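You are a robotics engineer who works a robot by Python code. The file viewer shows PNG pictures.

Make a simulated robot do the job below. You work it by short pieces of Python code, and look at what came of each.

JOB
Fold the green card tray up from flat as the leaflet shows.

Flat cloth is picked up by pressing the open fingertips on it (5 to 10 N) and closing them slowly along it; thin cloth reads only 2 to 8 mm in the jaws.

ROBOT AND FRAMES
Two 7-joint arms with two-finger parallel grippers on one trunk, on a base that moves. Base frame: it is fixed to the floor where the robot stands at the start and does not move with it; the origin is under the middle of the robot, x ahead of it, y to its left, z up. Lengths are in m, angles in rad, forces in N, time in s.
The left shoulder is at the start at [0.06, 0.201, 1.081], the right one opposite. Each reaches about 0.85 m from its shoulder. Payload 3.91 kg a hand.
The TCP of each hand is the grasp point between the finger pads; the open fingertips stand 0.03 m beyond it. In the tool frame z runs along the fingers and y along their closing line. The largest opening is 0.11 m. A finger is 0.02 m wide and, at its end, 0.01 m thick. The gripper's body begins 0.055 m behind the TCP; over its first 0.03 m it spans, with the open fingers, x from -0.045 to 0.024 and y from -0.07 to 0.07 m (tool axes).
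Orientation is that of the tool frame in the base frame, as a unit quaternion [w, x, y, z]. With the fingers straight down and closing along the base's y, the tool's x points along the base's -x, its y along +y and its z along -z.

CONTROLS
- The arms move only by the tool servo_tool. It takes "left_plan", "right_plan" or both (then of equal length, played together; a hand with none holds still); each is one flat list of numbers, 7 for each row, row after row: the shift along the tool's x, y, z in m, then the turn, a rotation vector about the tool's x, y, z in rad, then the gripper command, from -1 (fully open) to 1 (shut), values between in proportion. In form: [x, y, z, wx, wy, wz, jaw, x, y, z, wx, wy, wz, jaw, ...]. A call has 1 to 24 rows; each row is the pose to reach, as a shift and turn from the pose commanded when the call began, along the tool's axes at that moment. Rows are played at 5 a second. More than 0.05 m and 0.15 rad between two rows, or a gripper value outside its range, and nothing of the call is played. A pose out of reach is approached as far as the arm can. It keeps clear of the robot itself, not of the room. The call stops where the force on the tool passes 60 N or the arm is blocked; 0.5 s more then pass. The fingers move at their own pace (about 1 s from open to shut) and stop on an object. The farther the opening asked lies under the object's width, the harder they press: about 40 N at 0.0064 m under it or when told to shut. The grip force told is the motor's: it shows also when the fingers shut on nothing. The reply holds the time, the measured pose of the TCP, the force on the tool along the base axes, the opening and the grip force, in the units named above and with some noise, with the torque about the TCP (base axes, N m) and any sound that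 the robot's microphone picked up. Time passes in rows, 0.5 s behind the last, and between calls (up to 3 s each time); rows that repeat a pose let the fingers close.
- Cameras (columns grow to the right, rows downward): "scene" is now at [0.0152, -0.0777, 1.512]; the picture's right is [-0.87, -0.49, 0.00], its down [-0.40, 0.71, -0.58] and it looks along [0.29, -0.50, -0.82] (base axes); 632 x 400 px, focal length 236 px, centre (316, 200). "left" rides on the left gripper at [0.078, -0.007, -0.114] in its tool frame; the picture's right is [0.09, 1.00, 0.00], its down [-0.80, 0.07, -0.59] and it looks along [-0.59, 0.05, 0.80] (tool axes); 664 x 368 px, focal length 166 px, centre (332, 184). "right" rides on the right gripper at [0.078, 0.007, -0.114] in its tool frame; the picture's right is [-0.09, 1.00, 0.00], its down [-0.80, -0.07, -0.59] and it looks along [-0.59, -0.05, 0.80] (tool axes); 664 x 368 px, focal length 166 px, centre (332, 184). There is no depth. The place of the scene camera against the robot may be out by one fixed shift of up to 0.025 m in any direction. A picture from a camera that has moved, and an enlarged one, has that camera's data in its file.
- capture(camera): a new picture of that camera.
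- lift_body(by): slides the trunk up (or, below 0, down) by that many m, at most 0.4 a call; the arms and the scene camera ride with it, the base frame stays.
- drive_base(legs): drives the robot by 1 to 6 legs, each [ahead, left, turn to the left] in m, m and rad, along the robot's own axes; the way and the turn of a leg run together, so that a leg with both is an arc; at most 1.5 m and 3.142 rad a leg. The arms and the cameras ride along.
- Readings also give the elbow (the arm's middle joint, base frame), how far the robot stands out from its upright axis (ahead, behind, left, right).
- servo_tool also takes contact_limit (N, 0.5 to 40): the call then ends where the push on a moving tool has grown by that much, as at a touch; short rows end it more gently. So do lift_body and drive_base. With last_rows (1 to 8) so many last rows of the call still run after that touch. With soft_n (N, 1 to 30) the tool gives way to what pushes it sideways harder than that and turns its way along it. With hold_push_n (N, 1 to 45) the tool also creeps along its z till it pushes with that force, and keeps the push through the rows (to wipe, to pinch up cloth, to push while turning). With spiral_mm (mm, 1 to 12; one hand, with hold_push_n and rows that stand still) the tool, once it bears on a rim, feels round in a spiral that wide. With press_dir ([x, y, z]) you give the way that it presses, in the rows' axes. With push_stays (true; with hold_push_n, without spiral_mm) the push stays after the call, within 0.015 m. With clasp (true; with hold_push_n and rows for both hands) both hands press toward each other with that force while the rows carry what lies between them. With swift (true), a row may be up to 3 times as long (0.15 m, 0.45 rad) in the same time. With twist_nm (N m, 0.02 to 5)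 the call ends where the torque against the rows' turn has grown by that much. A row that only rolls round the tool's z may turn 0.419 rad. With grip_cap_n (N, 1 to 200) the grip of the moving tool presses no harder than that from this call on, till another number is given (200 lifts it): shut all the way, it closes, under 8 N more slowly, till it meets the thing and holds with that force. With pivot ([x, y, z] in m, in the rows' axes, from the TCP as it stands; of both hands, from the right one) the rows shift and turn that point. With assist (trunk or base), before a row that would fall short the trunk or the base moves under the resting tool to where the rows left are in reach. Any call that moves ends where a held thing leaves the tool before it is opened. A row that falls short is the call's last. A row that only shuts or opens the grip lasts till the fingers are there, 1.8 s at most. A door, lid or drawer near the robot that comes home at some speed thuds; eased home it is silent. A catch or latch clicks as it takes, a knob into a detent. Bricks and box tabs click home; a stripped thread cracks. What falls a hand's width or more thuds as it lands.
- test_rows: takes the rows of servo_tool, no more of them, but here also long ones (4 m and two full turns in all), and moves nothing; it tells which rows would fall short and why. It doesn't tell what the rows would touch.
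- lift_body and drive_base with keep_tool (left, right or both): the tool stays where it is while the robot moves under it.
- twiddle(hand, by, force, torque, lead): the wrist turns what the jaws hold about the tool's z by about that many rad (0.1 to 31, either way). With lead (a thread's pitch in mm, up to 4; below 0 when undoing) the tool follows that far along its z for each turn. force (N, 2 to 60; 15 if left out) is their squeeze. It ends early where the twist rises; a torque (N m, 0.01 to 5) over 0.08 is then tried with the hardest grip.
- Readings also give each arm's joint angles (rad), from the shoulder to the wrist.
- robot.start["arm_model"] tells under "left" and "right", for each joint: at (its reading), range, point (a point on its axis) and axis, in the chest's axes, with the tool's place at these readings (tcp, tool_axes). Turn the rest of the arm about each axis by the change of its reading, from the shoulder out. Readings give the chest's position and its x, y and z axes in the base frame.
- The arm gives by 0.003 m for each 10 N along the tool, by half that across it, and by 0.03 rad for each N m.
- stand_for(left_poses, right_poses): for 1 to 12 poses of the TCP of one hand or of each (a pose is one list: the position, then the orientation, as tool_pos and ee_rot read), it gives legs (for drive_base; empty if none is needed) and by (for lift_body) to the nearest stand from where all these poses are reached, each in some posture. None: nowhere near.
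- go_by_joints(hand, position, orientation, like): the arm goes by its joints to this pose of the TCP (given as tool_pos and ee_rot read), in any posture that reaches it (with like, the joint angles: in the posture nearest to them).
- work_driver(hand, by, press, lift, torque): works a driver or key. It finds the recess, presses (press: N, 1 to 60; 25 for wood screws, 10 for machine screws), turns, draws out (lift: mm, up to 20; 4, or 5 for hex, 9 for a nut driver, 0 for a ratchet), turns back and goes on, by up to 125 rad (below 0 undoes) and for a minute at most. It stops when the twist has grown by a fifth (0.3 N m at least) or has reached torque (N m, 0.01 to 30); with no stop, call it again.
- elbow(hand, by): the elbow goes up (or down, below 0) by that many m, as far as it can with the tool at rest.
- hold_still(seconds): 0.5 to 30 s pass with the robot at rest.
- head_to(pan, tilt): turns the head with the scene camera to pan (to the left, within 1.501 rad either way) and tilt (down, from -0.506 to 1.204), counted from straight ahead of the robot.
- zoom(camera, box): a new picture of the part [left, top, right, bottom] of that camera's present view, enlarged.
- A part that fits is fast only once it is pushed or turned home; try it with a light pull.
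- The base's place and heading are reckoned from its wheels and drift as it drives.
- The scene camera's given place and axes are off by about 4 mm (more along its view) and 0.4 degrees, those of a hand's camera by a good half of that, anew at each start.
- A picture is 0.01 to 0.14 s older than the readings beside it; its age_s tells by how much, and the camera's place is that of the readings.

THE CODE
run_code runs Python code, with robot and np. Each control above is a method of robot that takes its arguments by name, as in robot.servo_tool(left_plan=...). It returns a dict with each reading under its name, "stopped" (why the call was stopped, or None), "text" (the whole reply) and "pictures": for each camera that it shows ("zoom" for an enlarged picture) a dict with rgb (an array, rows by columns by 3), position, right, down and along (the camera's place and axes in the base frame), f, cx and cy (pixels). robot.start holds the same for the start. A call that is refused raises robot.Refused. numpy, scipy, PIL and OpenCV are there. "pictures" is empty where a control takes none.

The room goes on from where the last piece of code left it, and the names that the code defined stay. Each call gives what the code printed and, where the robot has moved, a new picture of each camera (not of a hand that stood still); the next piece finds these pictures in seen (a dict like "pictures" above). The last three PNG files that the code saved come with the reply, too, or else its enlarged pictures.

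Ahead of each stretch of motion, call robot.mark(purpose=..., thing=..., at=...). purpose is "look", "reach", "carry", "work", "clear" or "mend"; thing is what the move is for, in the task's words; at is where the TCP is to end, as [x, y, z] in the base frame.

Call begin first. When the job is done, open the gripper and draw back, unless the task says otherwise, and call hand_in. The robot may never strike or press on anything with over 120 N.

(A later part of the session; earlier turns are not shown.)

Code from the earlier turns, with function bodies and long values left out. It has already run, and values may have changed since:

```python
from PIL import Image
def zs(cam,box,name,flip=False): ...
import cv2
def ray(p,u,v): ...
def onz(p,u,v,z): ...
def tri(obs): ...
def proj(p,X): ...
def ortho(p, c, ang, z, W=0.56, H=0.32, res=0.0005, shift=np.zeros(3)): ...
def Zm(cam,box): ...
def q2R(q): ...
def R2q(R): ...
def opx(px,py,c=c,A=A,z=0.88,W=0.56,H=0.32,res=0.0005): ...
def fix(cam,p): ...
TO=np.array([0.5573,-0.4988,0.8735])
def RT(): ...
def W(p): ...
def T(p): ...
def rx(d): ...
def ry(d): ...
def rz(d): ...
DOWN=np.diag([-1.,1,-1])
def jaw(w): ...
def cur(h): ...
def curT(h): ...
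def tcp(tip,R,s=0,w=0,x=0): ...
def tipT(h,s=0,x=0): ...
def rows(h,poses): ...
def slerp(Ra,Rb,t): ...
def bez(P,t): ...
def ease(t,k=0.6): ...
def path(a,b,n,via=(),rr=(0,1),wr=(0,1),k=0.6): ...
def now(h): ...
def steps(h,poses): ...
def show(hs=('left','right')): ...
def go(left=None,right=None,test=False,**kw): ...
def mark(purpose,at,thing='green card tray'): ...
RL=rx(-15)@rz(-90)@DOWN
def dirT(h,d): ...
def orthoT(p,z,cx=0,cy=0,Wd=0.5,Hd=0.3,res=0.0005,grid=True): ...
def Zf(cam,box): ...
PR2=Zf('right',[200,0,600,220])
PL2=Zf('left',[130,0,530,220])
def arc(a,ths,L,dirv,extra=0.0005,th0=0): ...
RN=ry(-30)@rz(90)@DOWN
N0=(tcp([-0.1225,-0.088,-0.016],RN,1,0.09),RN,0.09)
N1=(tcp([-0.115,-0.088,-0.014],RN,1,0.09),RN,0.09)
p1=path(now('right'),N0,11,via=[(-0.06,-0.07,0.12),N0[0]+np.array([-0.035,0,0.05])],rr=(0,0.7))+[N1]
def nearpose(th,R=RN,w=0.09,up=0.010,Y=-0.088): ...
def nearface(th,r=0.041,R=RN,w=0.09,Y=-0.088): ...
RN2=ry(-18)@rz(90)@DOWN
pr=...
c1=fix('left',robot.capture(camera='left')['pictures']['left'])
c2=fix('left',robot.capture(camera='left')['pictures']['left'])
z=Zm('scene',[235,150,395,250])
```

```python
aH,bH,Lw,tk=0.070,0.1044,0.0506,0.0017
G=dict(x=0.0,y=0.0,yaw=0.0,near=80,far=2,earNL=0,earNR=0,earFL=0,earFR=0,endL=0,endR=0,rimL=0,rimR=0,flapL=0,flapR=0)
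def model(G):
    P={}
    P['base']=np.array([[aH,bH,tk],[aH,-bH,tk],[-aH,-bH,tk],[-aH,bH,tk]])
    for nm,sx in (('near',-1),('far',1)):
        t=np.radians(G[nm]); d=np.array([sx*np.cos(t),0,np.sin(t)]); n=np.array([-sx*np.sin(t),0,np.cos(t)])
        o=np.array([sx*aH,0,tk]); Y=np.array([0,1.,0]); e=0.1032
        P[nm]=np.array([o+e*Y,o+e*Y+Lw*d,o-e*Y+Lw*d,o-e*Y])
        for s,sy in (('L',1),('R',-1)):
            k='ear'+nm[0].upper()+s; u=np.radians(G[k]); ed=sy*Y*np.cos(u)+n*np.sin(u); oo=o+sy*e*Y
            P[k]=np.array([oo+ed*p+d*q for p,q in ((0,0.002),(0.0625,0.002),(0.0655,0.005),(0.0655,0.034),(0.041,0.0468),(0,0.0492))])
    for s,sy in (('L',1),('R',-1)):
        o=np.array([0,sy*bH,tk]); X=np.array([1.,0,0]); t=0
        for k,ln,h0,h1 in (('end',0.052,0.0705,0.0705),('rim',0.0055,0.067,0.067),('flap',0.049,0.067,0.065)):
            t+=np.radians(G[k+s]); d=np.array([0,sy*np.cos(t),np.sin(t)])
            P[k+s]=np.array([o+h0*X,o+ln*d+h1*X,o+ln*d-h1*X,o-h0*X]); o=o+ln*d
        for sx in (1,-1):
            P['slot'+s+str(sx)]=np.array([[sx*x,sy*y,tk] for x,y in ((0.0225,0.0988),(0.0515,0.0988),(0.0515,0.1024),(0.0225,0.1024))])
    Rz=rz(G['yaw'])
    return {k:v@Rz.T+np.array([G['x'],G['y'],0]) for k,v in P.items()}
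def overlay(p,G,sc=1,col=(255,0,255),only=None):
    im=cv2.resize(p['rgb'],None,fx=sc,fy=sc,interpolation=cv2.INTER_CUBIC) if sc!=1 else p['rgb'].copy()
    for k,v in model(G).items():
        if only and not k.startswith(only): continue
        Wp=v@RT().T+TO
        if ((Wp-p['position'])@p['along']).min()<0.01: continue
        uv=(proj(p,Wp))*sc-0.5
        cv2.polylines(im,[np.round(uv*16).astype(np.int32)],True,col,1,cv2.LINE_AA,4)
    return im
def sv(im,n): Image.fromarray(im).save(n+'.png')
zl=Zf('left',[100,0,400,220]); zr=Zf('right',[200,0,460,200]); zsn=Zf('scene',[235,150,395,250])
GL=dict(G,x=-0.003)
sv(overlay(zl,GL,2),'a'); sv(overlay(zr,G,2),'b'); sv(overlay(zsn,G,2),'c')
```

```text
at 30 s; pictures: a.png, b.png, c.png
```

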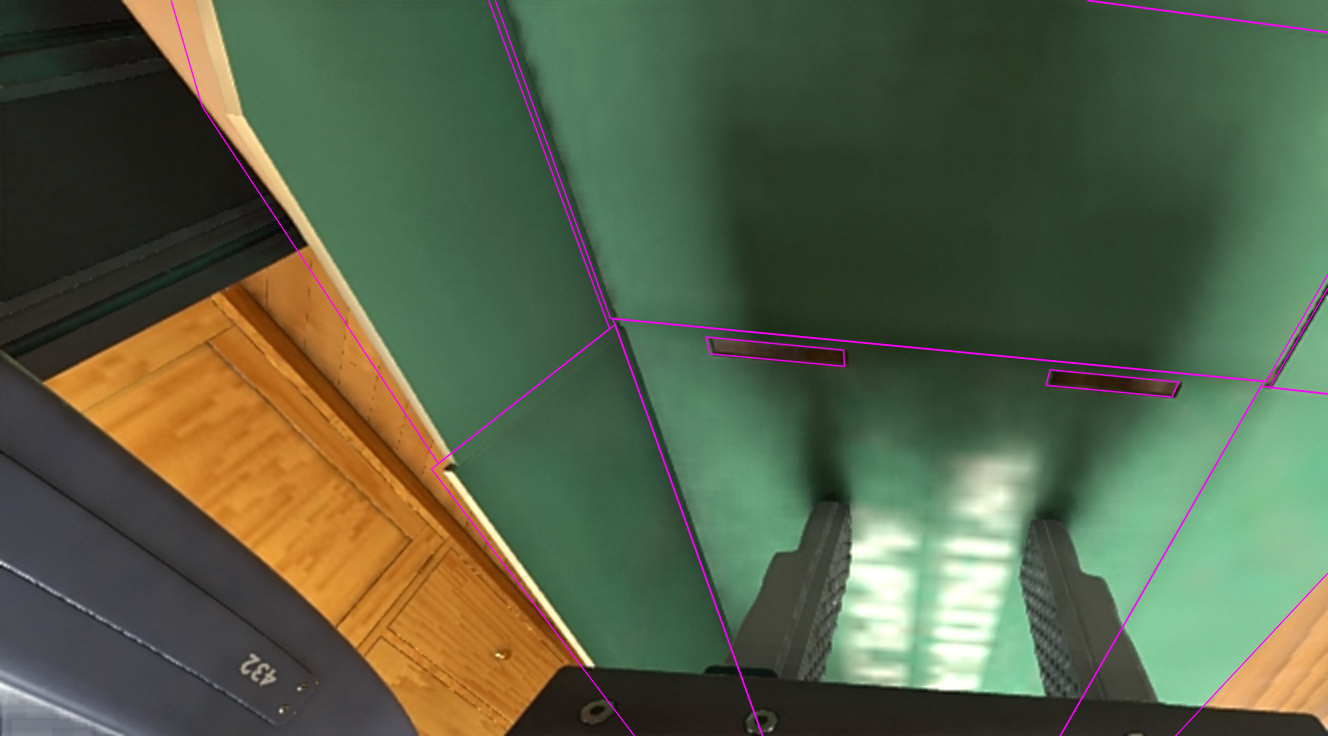

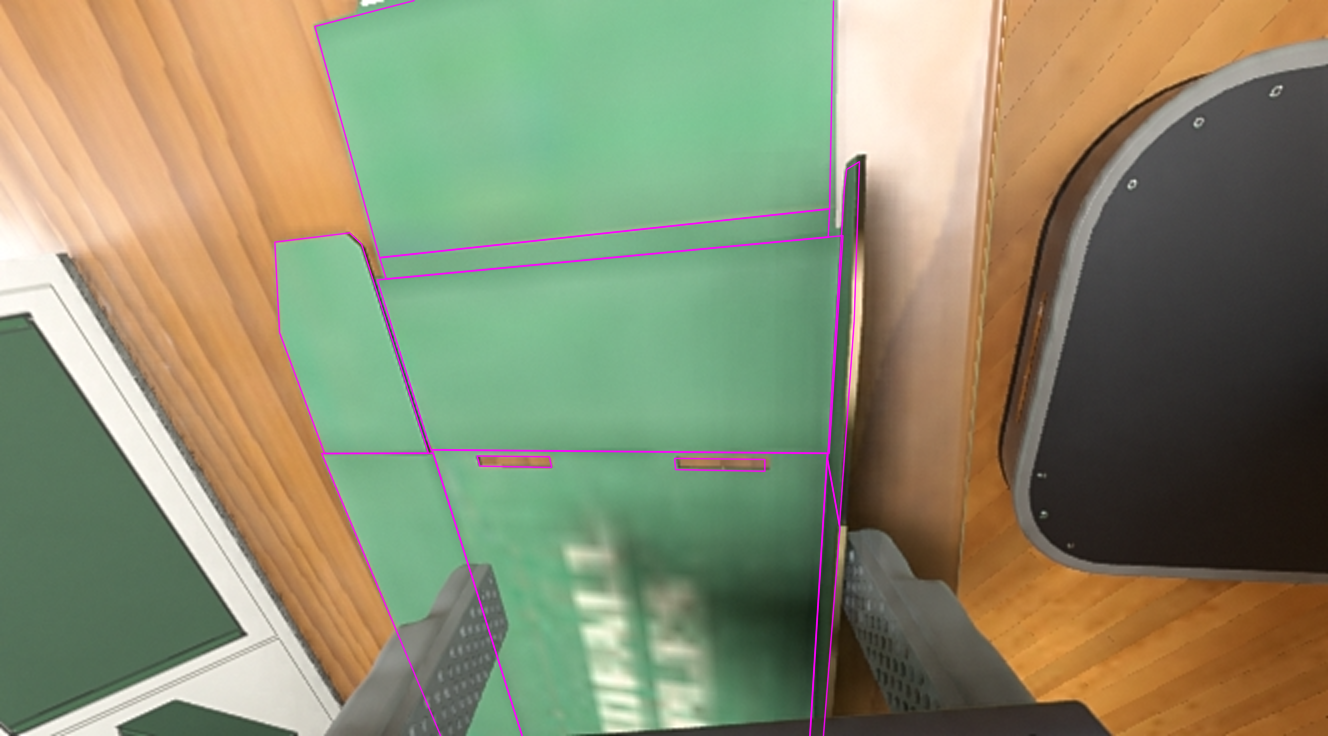

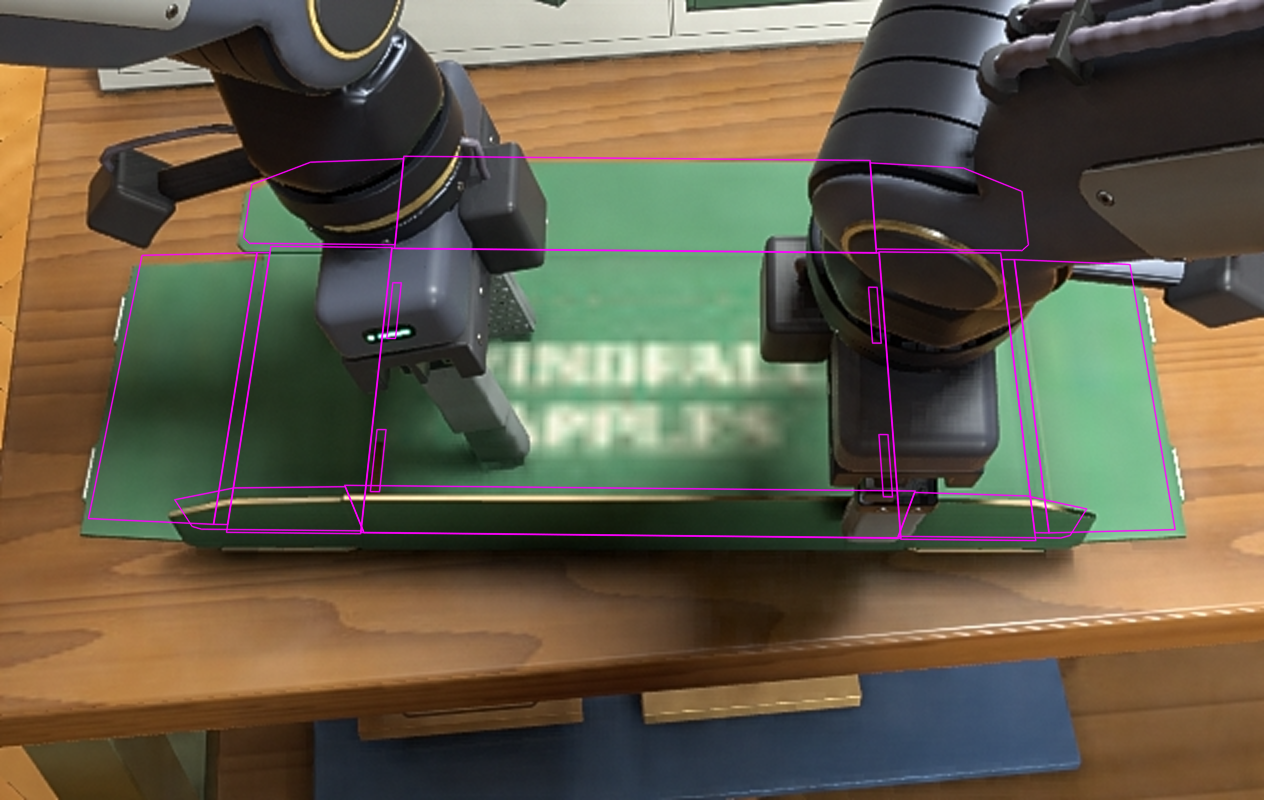

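```python
pr=[nearface(t,r=r_,R=RN2) for t,r_ in ((68,0.042),(58,0.045))]
mark('clear',pr[-1][0])
go(right=pr)
zl=Zf('left',[100,0,400,220]); zr=Zf('right',[200,0,460,200])
G['near']=75;GL=dict(G,x=-0.003)
sv(overlay(zl,GL,2),'a'); sv(overlay(zr,G,2),'b')
```

```text
right tip [-51.7 -89.2  53.6] w 0.0899 g 0.4 F [-0.1 -0.4  0.2] M [ 0.   -0.01 -0.02] z [ 0.313  0.    -0.95 ] y [-0.95   0.004 -0.313]
t 30.3 stopped None ["right joints allow a turn about the tool's z of: [5.236, -2.793]"]
at 30 s; pictures: scene, right, a.png, b.png
```

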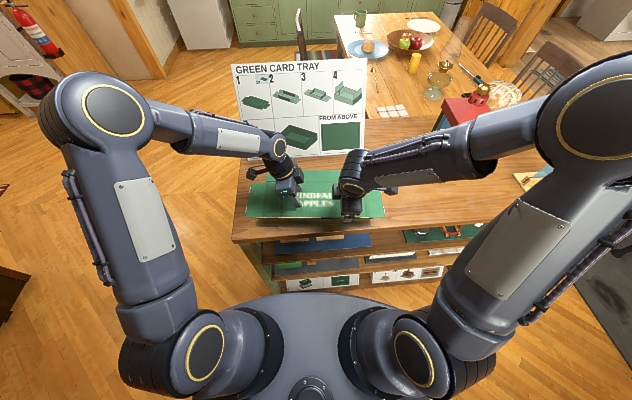

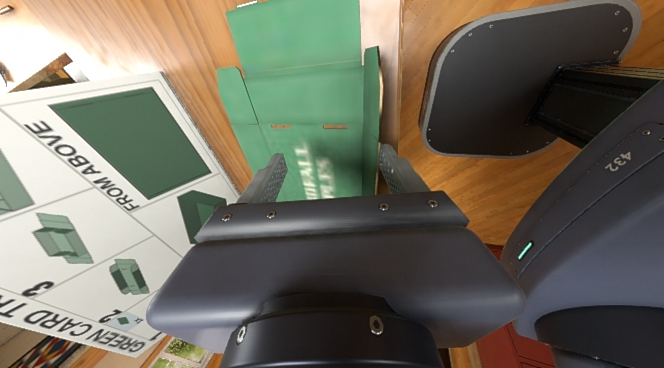

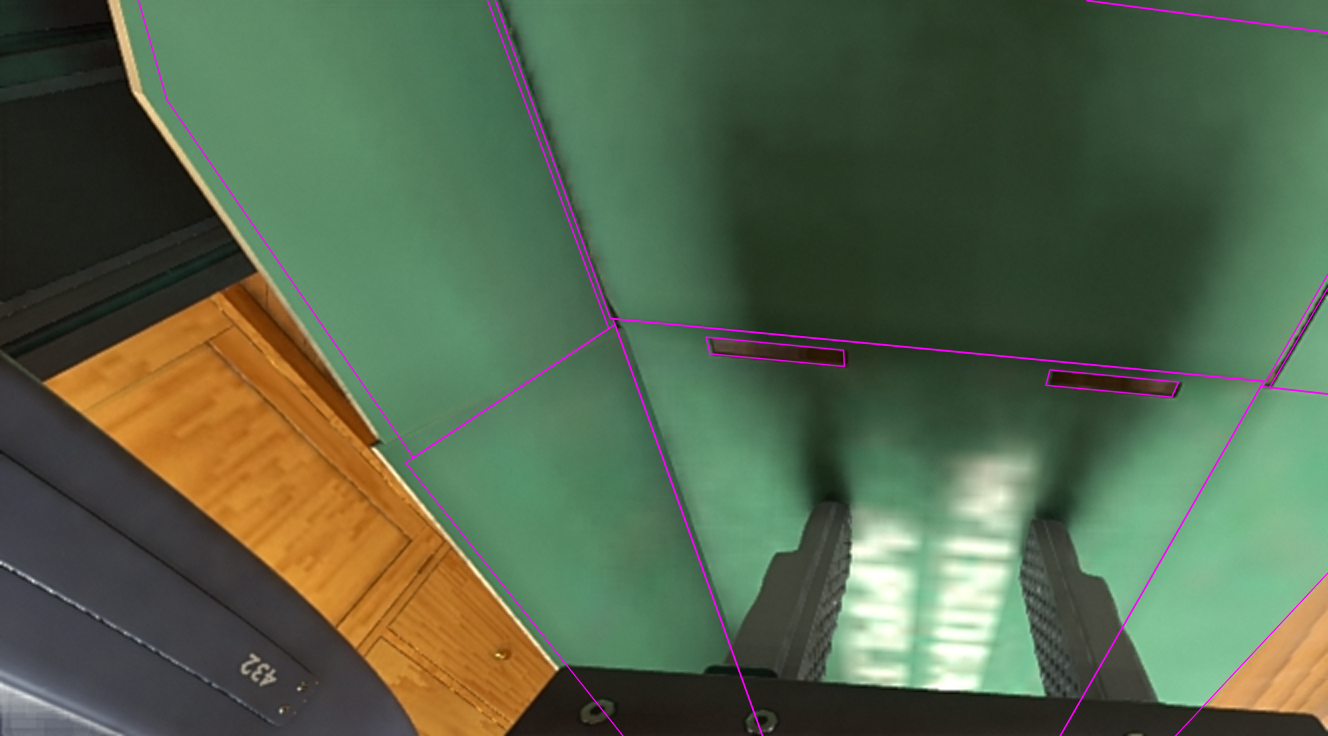

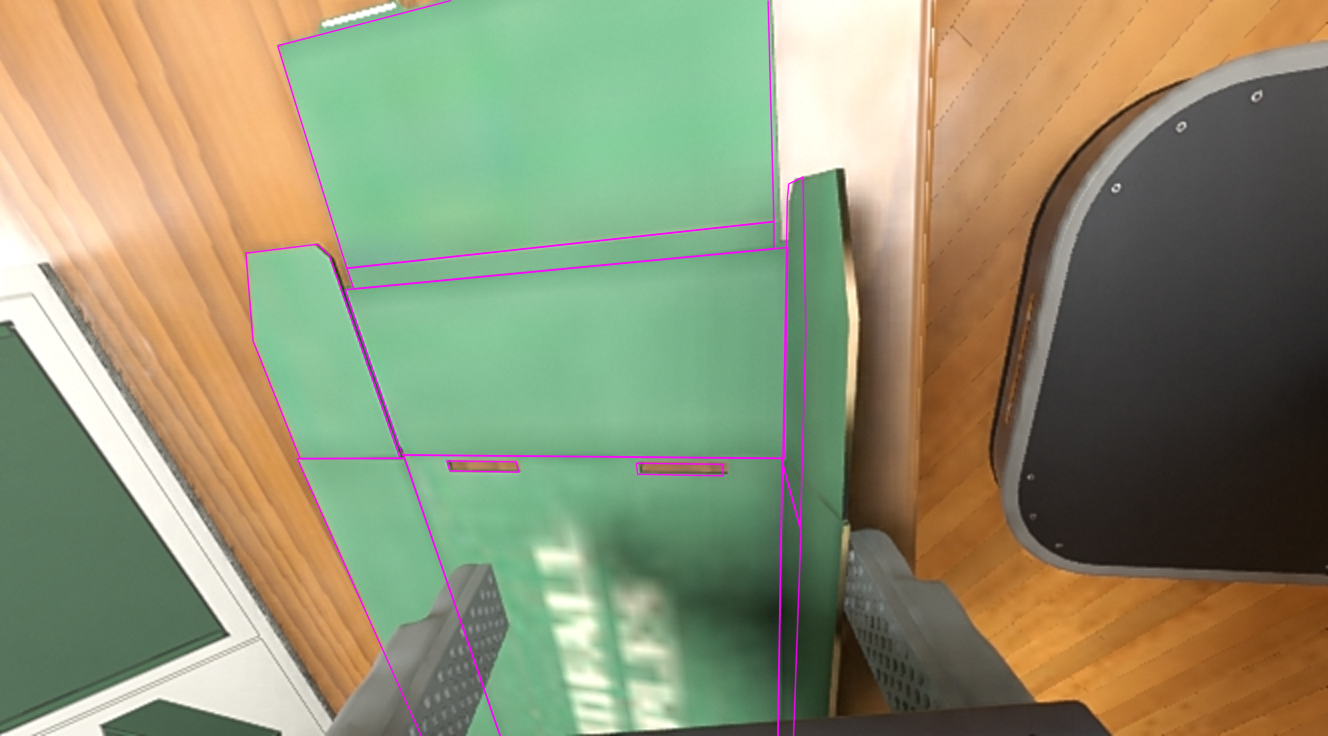

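```python
def hold(h,n=30): return go(**{h:[now(h)]*4},hold_push_n=n,press_dir=dirT(h,[0,0,-1]),push_stays=True)
L2=(tcp([0.020,0.05,0.0062],RL),RL,0.05)
a=now('left')
mark('work',L2[0])
# commanded pose lies below the measured one while pushing: lift first
go(left=[(a[0]+np.array([0,0,0.012]),RL,0.05),(L2[0]+np.array([-0.008,0,0.010]),RL,0.05),(L2[0]+np.array([0,0,0.006]),RL,0.05)])
```

```text
left tip [17.7 49.6  4.6] w 0.0499 g 0.2 F [-2.8  0.4  6.9] M [-0.04  0.08  0.01] z [ 0.001 -0.26  -0.966] y [1.    0.001 0.001]
t 31.2 stopped None ["left joints allow a turn about the tool's z of: [2.443, -5.061]"]
at 31 s; pictures: scene, left
```

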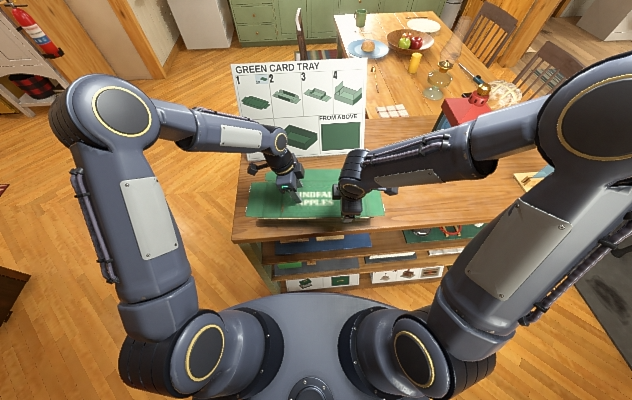

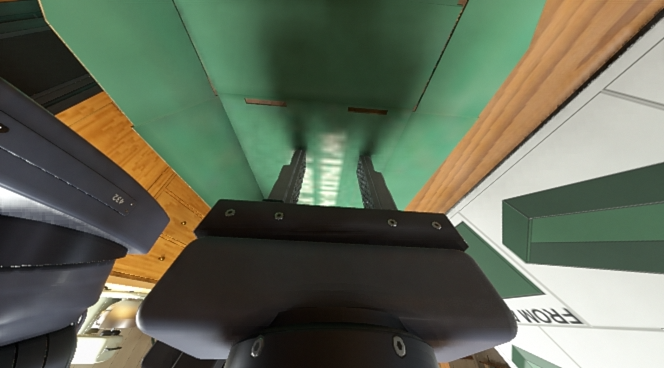

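```python
hold('left',35)
def slots(p,G,z=0.0017,rad=0.025):
    out={}
    M=model(G)
    for k in M:
        if not k.startswith('slot'): continue
        c=M[k].mean(0); res=0.0002
        im=orthoT(p,z,c[0],c[1],2*rad,2*rad+0.02,res,grid=False).astype(int)
        m=((im[...,0]-im[...,1]>3)&(im.sum(-1)>25)).astype(np.uint8)
        n,lab,st,ce=cv2.connectedComponentsWithStats(m)
        best=None
        for i in range(1,n):
            if 0.022<st[i,3]*res<0.034 and st[i,2]*res<0.010:
                x=c[0]-((st[i,1]+st[i,3]/2-0.5)-im.shape[0]/2)*res; y=c[1]-(ce[i,0]-im.shape[1]/2)*res
                best=(round(x,4),round(y,4),round(st[i,3]*res,4))
        if best: out[k]=best
    return out
zl=Zf('left',[150,0,520,220]); zr=Zf('right',[200,0,460,200])
print(slots(PL2,G),slots(PR2,G)); print(slots(zl,G),slots(zr,G))
G['near']=62;GL=dict(G,x=-0.003)
sv(overlay(zl,GL,2),'a'); sv(overlay(zr,G,2),'b')
```

```text
left tip [17.7 49.7  4.1] w 0.0499 g 0.0 F [-7.   2.1 35.3] M [ 0.1   0.31 -0.04] z [-0.    -0.261 -0.965] y [ 1.     0.001 -0.   ]
t 32.2 stopped None ["left joints allow a turn about the tool's z of: [2.443, -5.061]"]
{'slotL1': (np.float64(0.0337), np.float64(0.101), np.float64(0.0284)), 'slotL-1': (np.float64(-0.0401), np.float64(0.101), np.float64(0.0288)), 'slotR1': (np.float64(0.0185), np.float64(-0.0784), np.float64(0.0328))} {'slotR1': (np.float64(0.037), np.float64(-0.1004), np.float64(0.0286)), 'slotR-1': (np.float64(-0.0369), np.float64(-0.1008), np.float64(0.0284))}
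{'slotL1': (np.float64(0.0379), np.float64(0.1015), np.float64(0.0292)), 'slotL-1': (np.float64(-0.0367), np.float64(0.1007), np.float64(0.0288))} {'slotR1': (np.float64(0.0424), np.float64(-0.0992), np.float64(0.0286)), 'slotR-1': (np.float64(-0.0322), np.float64(-0.1005), np.float64(0.029))}
at 32 s; pictures: scene, a.png, b.png
```

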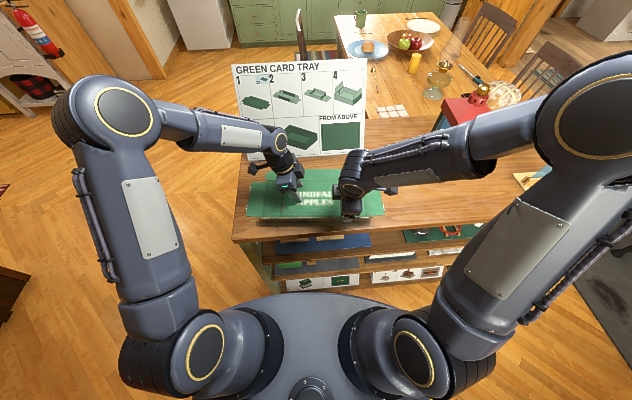

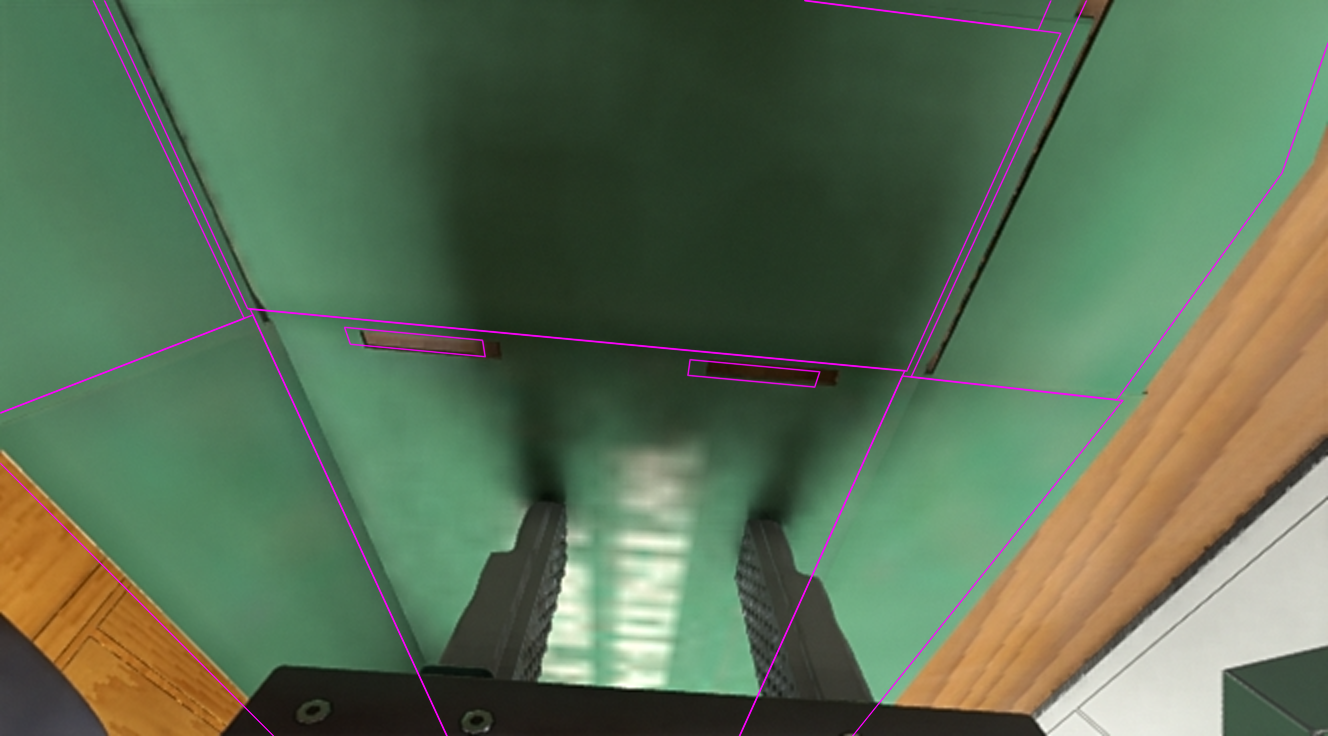

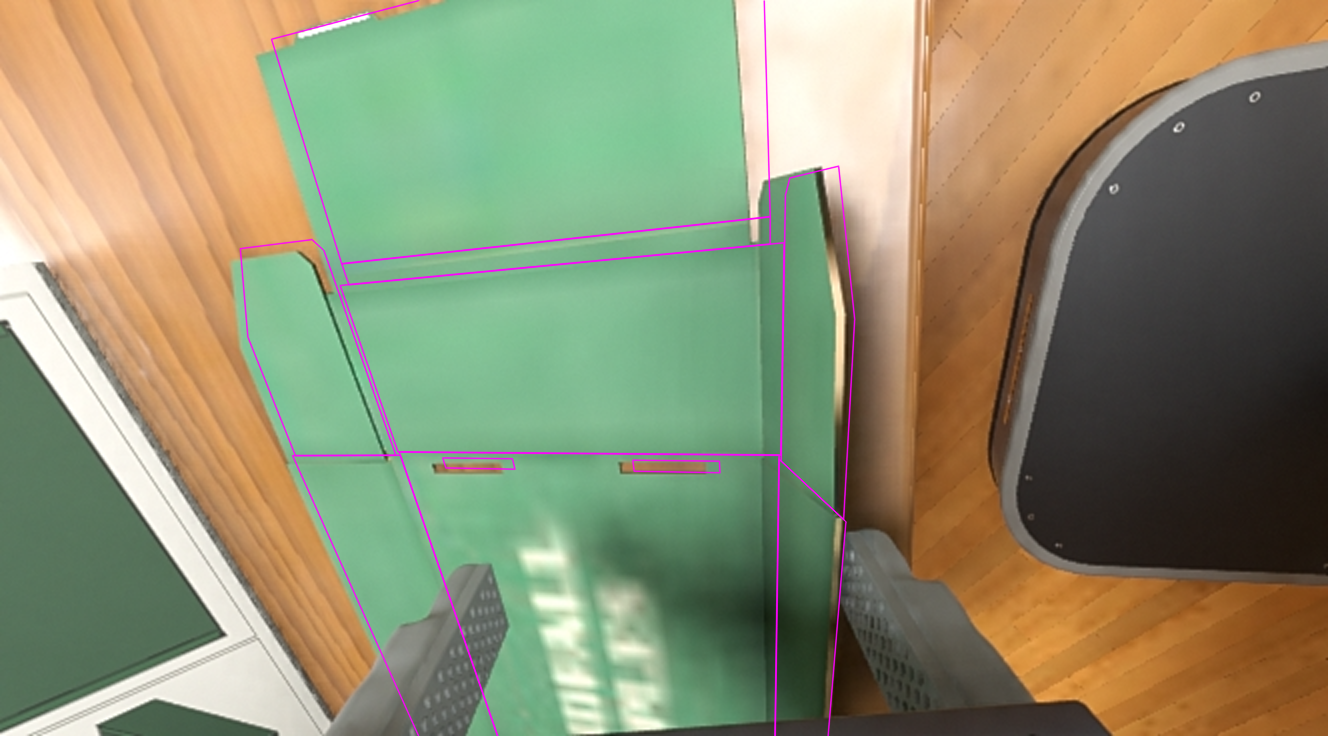

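```python
G.update(x=0.0048,yaw=0.3)
def face(th,hx,sx,R,s,w,Y,r=0.040):
    t=np.radians(th)
    e=np.array([hx+sx*(r*np.cos(t)+tk*np.sin(t)),Y,tk+r*np.sin(t)-tk*np.cos(t)])
    return (tcp(e,R,s,w),R,w)
hx=-0.065
pr=[face(t,hx,-1,RN2,1,0.09,-0.088) for t in (70,86,103,120,134,144,150,150,150)]
mark('work',pr[-1][0])
go(right=pr); show(['left'])
c1=Zf('right',[200,0,460,200])
go(right=[face(t,hx,-1,RN2,1,0.09,-0.088) for t in (140,124,106,88,72,62)])
zl=Zf('left',[100,0,400,220]); zr=Zf('right',[200,0,460,200])
G['near']=80
sv(overlay(zl,dict(G,x=0.0008,yaw=0),1),'a'); sv(overlay(zr,G,2),'b'); sv(overlay(c1,dict(G,near=150),1),'c')
```

```text
right tip [ 10.  -89.9  39.1] w 0.09 g 0.1 F [-1.6 -1.   7.2] M [0.02 0.28 0.04] z [ 0.296 -0.007 -0.955] y [-0.955 -0.001 -0.296]
t 34.1 stopped None ["right joints allow a turn about the tool's z of: [5.236, -2.618]"]
left tip [17.8 49.7  4.1] w 0.0499 g 0.1 F [-6.2  2.1 34.6] M [ 0.14  0.28 -0.02] z [ 0.001 -0.26  -0.966] y [1.    0.001 0.001]
t 34.1 stopped None ["right joints allow a turn about the tool's z of: [5.236, -2.618]"]
right tip [-39.8 -87.9  46.8] w 0.0899 g 0.0 F [ 0.3  0.1 -0.4] M [-0.03 -0.01 -0.01] z [ 0.314  0.003 -0.949] y [-0.949 -0.    -0.314]
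t 36.5 stopped None ["right joints allow a turn about the tool's z of: [5.236, -2.793]"]
at 37 s; pictures: scene, right, a.png, b.png, c.png
```

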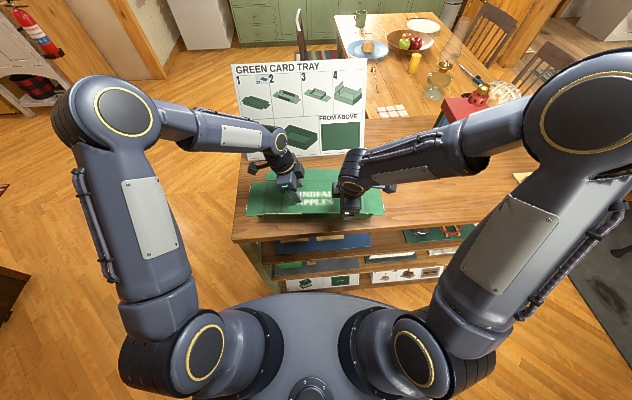

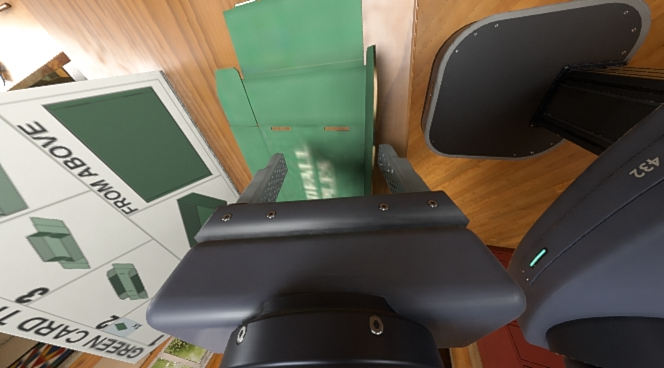

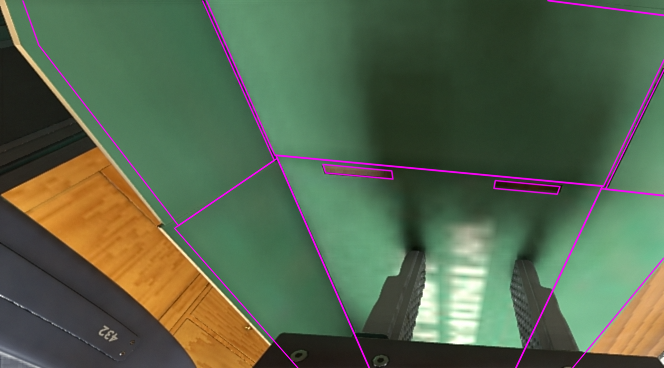

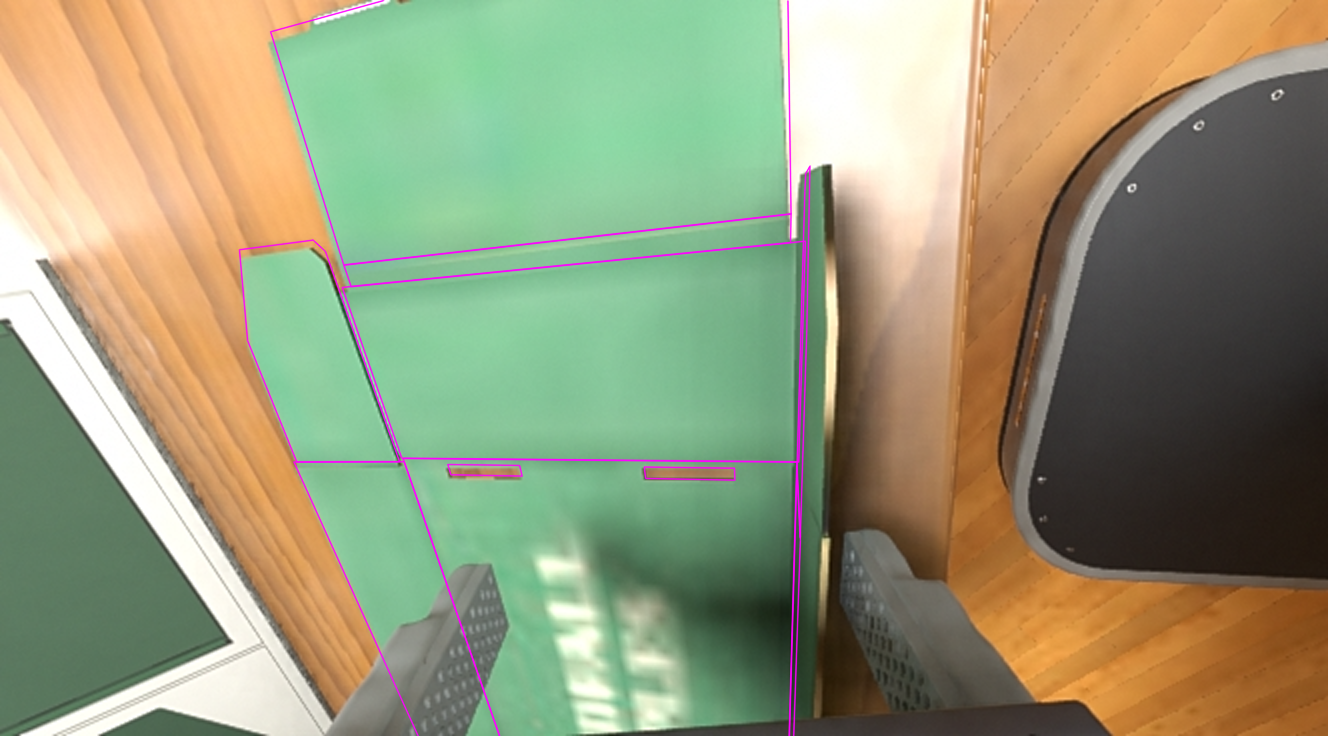

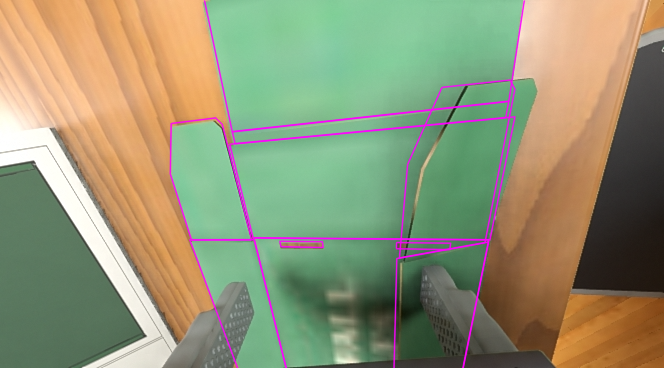

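```python
G['near']=75
RR=ry(1.8)@rz(90)@DOWN
R0=(tcp([0.130,-0.04,0.008],RR,-1,0.11),RR,0.11)
R1=(tcp([0.1285,-0.04,0.0006],RR,-1,0.11),RR,0.11)
a=now('right')
p1=path(a,R0,10,via=[a[0]+np.array([-0.012,0,0.075]),R0[0]+np.array([-0.02,0,0.11])],rr=(0.1,0.8),wr=(0.3,0.8))+[((R0[0]+R1[0]*2)/3,RR,0.11),R1]
for p in p1: print((p[0]+p[1]@np.array([0,p[2]/2,0.03])).round(3),(p[0]+p[1]@np.array([0,-p[2]/2,0.03])).round(3))
go(right=p1,test=True)
```

```text
[-0.083 -0.087  0.045] [ 0.002 -0.087  0.073]
[-0.082 -0.085  0.061] [ 0.004 -0.085  0.086]
[-0.075 -0.08   0.077] [ 0.013 -0.08   0.098]
[-0.062 -0.073  0.088] [ 0.03  -0.073  0.104]
[-0.044 -0.064  0.091] [ 0.053 -0.064  0.103]
[-0.024 -0.055  0.086] [ 0.078 -0.055  0.092]
[-0.007 -0.047  0.072] [ 0.1   -0.047  0.073]
[ 0.006 -0.043  0.052] [ 0.116 -0.043  0.048]
[ 0.016 -0.04   0.029] [ 0.126 -0.04   0.026]
[ 0.02  -0.04   0.011] [ 0.13  -0.04   0.008]
[ 0.019 -0.04   0.007] [ 0.129 -0.04   0.003]
[ 0.019 -0.04   0.004] [ 0.128 -0.04   0.001]
[(np.float64(0.0279), np.float64(0.058))]
every row is in reach
at 37 s; pictures: scene
```

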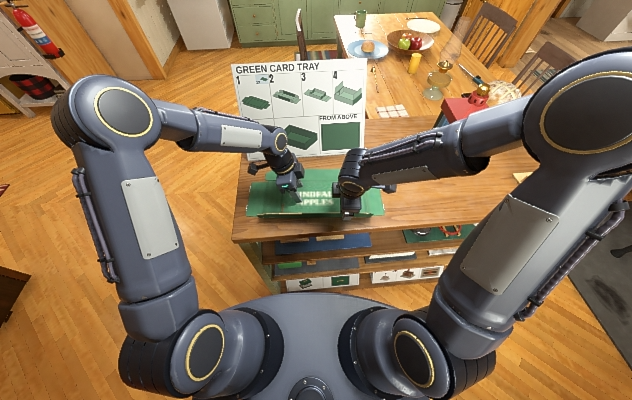

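```python
p1=path(a,R0,10,via=[a[0]+np.array([-0.02,0,0.075]),R0[0]+np.array([-0.015,0,0.10])],rr=(0.1,0.8),wr=(0.3,0.8))+[((R0[0]+R1[0]*2)/3,RR,0.11),R1]
mark('reach',R1[0])
go(right=p1)
print(tipT('right',-1),tipT('right',1))
z=Zm('right',[235,125,315,195]);sv(z['rgb'],'a')
```

```text
right tip [ 73.1 -39.6   2.3] w 0.1102 g 0.2 F [ 0.  -0.9 -0.2] M [ 0.01 -0.02  0.  ] z [-0.025 -0.004 -1.   ] y [-1.     0.     0.025]
t 39.4 stopped None ["right joints allow a turn about the tool's z of: [4.887, -2.269]"]
[ 0.1282192  -0.0395562   0.00091459] [ 0.01805454 -0.03954551  0.00370508]
at 39 s; pictures: scene, right, a.png
```

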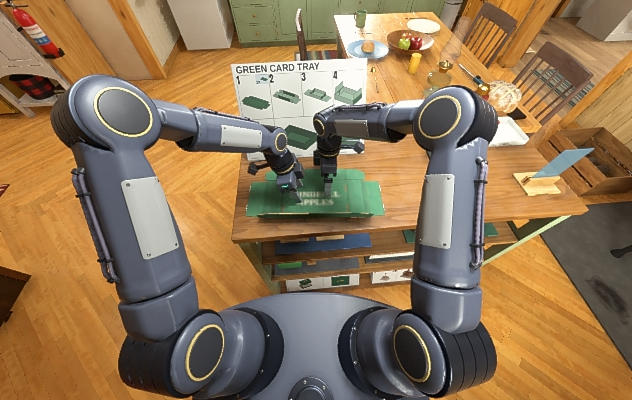

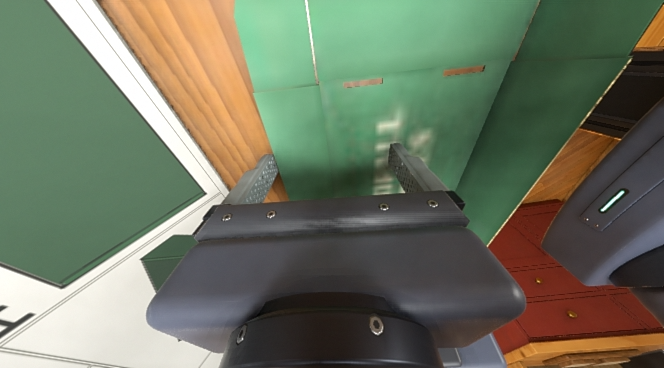

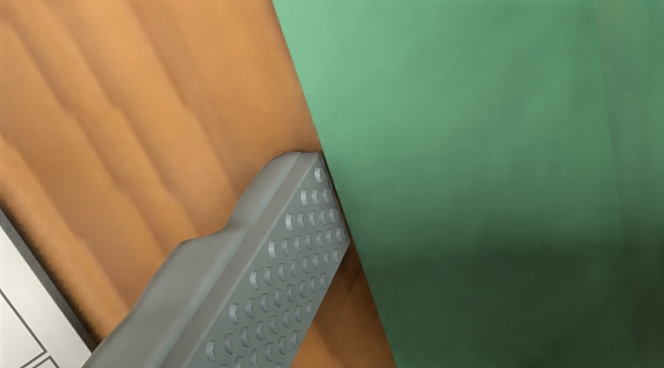

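```python
RR2=ry(2.4)@rz(90)@DOWN
b=(tcp([0.1275,-0.0396,0.0001],RR2,-1,0.11),RR2,0.11)
mark('work',b[0]+np.array([0,0,0.006]))
go(right=[b]*4,hold_push_n=9,press_dir=dirT('right',[-1,0,0]))
print(tipT('right',-1),tipT('right',1)); show(['left'])
e0=Zf('left',[400,20,540,220]); f0=Zm('right',[235,125,315,195])
a=now('right')
go(right=[(a[0]+np.array([0,0,dz]),a[1],0.11) for dz in (0.002,0.004,0.006)],hold_push_n=9,press_dir=dirT('right',[-1,0,0]))
print(tipT('right',-1),tipT('right',1)); show(['left'])
e1=Zf('left',[400,20,540,220]); f1=Zm('right',[235,125,315,195])
sv(np.vstack([e0['rgb'],e1['rgb']]),'a'); sv(np.vstack([f0['rgb'],f1['rgb']]),'b')
```

```text
right tip [ 71.9 -40.3   2.4] w 0.1102 g 0.6 F [11.3  0.9  0. ] M [-0.02 -0.3   0.07] z [-0.03   0.008 -1.   ] y [-1.    -0.003  0.03 ]
t 40.4 stopped None ["right joints allow a turn about the tool's z of: [4.887, -2.269]"]
[ 0.12696839 -0.0401307   0.00076413] [ 0.01681827 -0.04044002  0.0040648 ]
left tip [18.1 49.6  4.1] w 0.0499 g 0.1 F [-9.4  1.9 36.4] M [ 0.12  0.23 -0.04] z [-0.    -0.261 -0.965] y [ 1.     0.001 -0.   ]
t 40.4 stopped None ["right joints allow a turn about the tool's z of: [4.887, -2.269]"]
right tip [ 71.6 -39.9   7.5] w 0.1102 g 0.3 F [10.   0.4 -1.6] M [ 0.01 -0.26  0.07] z [-0.03   0.008 -1.   ] y [-1.    -0.006  0.03 ]
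t 41.4 stopped None ["right joints allow a turn about the tool's z of: [4.887, -2.269]"]
[ 0.12671907 -0.03954697  0.00586416] [ 0.01657021 -0.04015776  0.00916478]
left tip [18.  49.6  4.2] w 0.0499 g 0.1 F [-7.5  1.1 36.2] M [ 0.14  0.29 -0.03] z [-0.002 -0.263 -0.965] y [ 1.    -0.004 -0.001]
t 41.4 stopped None ["right joints allow a turn about the tool's z of: [4.887, -2.269]"]
at 41 s; pictures: scene, right, a.png, b.png
```

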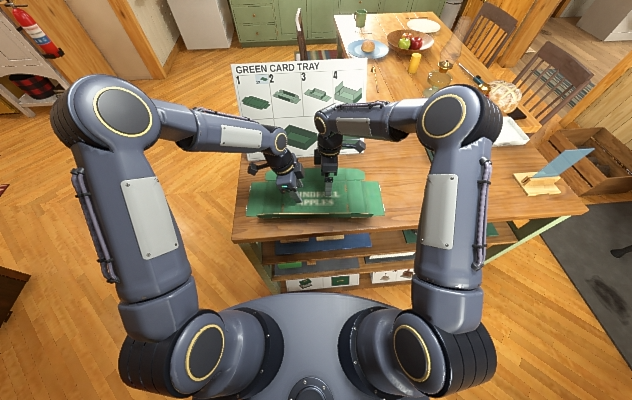

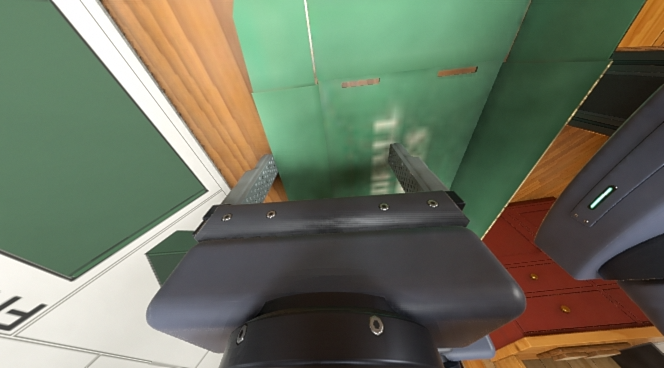

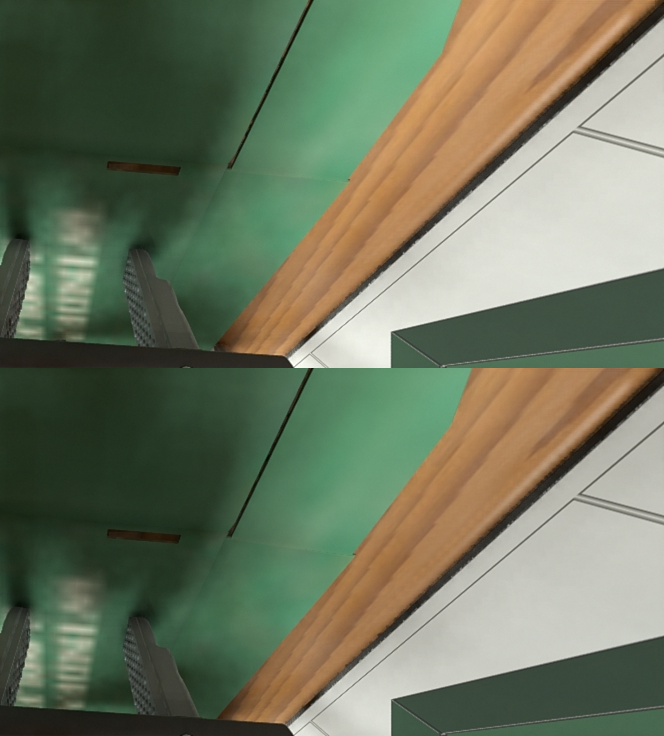

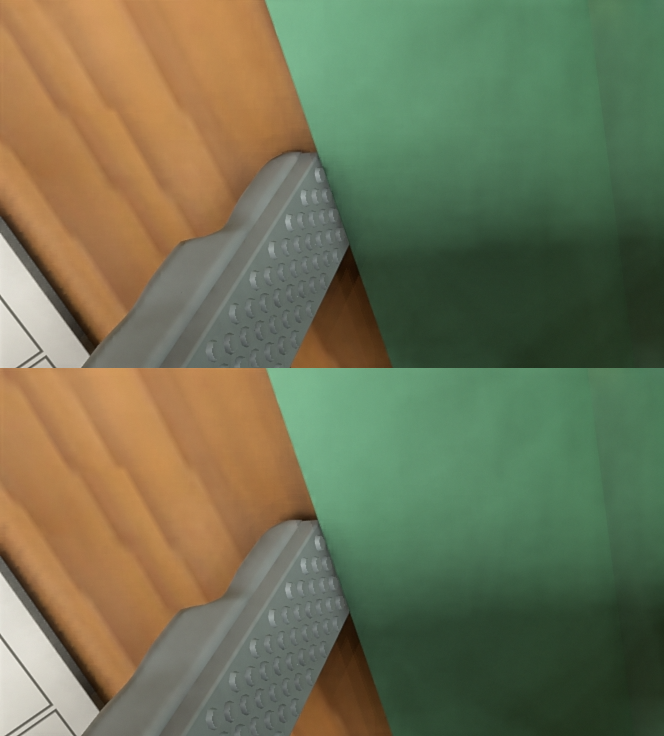

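```python
a=now('right')
pr=arc(a,[11,15,19,24,29,34],0.0506,[-1,0,0],extra=0.0,th0=8)
mark('work',pr[-1][0])
go(right=pr,hold_push_n=8,press_dir=dirT('right',[-1,0,0]))
print(tipT('right',-1),tipT('right',1)); show(['left'])
e1=Zf('left',[400,20,540,220]); f1=Zm('right',[235,125,315,195])
sv(np.vstack([e1['rgb'],f1['rgb']]),'a')
```

```text
right tip [ 65.1 -39.9  28.8] w 0.1102 g 0.2 F [ 4.1  0.1 -1.1] M [ 0.02 -0.09  0.07] z [-0.037  0.003 -0.999] y [-0.999 -0.005  0.037]
t 43.0 stopped None ["right joints allow a turn about the tool's z of: [4.887, -2.269]"]
[ 0.12020522 -0.03959864  0.02675835] [ 0.01008413 -0.04020258  0.03088405]
left tip [18.  49.6  4.2] w 0.0499 g 0.0 F [-8.   2.5 35.1] M [ 0.09  0.27 -0.08] z [-0.002 -0.263 -0.965] y [ 1.    -0.004 -0.001]
t 43.0 stopped None ["right joints allow a turn about the tool's z of: [4.887, -2.269]"]
at 43 s; pictures: scene, right, a.png
```

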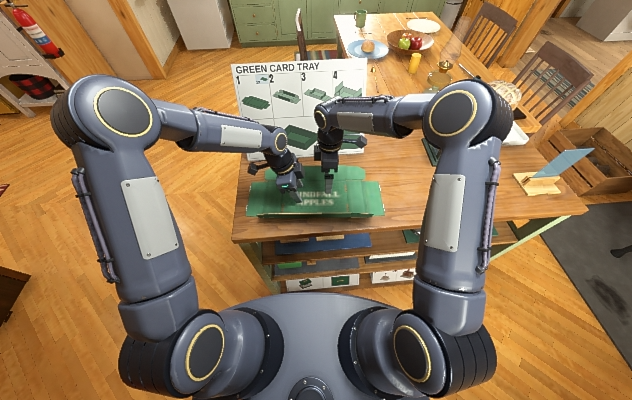

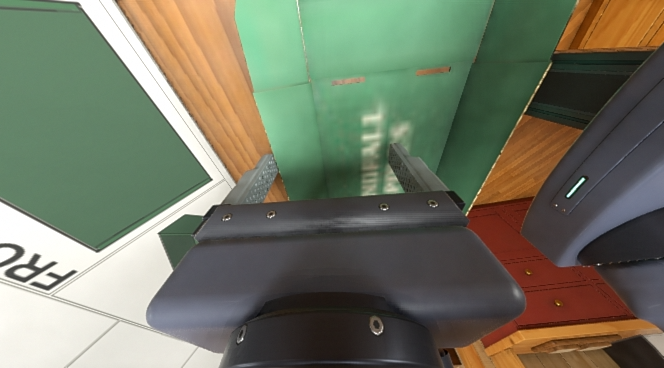

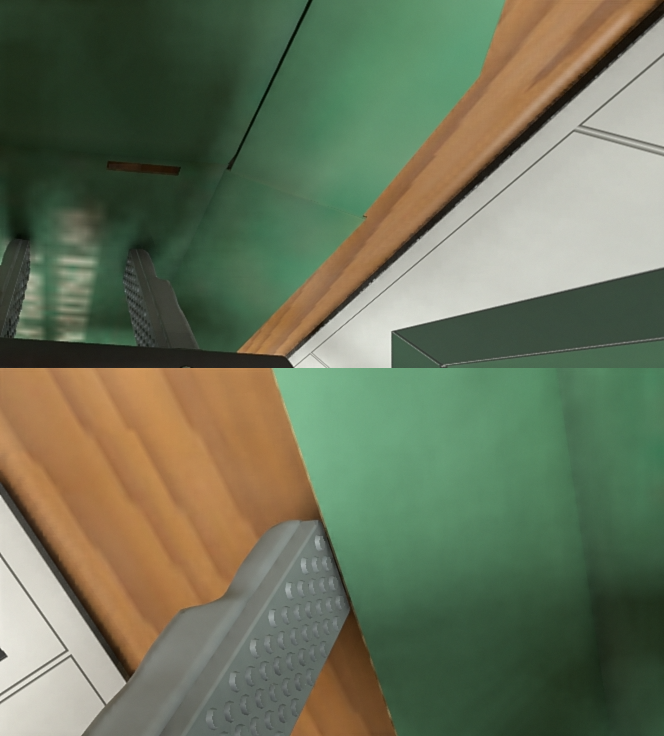

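```python
def RF(d): return ry(d)@rz(90)@DOWN
a=now('right')
pr=[(tcp([x,-0.0396,z],RF(t),-1,0.11),RF(t),0.11) for x,z,t in ((0.1165,0.0297,5),(0.1118,0.0334,9),(0.1042,0.0364,13),(0.0940,0.0389,17))]
hxF=0.0766
pr+=[face(82,hxF,1,RF(18),-1,0.11,-0.0396)]
mark('work',pr[-1][0])
go(right=pr)
print(tipT('right',-1),tipT('right',1)); show(['left'])
sv(Zf('scene',[235,150,395,250])['rgb'],'a')
```

```text
right tip [ 30.  -39.9  60.5] w 0.1102 g 0.1 F [ 3.1 -0.2  0.7] M [-0.06 -0.18 -0.02] z [-0.306  0.    -0.952] y [-0.952  0.004  0.306]
t 44.5 stopped None ["right joints allow a turn about the tool's z of: [4.712, -2.269]"]
[ 0.08242034 -0.04013689  0.04365668] [-0.02247567 -0.03971103  0.07743072]
left tip [18.  49.6  4.2] w 0.0499 g 0.0 F [-8.1  1.5 35.1] M [ 0.11  0.28 -0.06] z [-0.002 -0.263 -0.965] y [ 1.    -0.004 -0.001]
t 44.5 stopped None ["right joints allow a turn about the tool's z of: [4.712, -2.269]"]
at 44 s; pictures: scene, right, a.png
```

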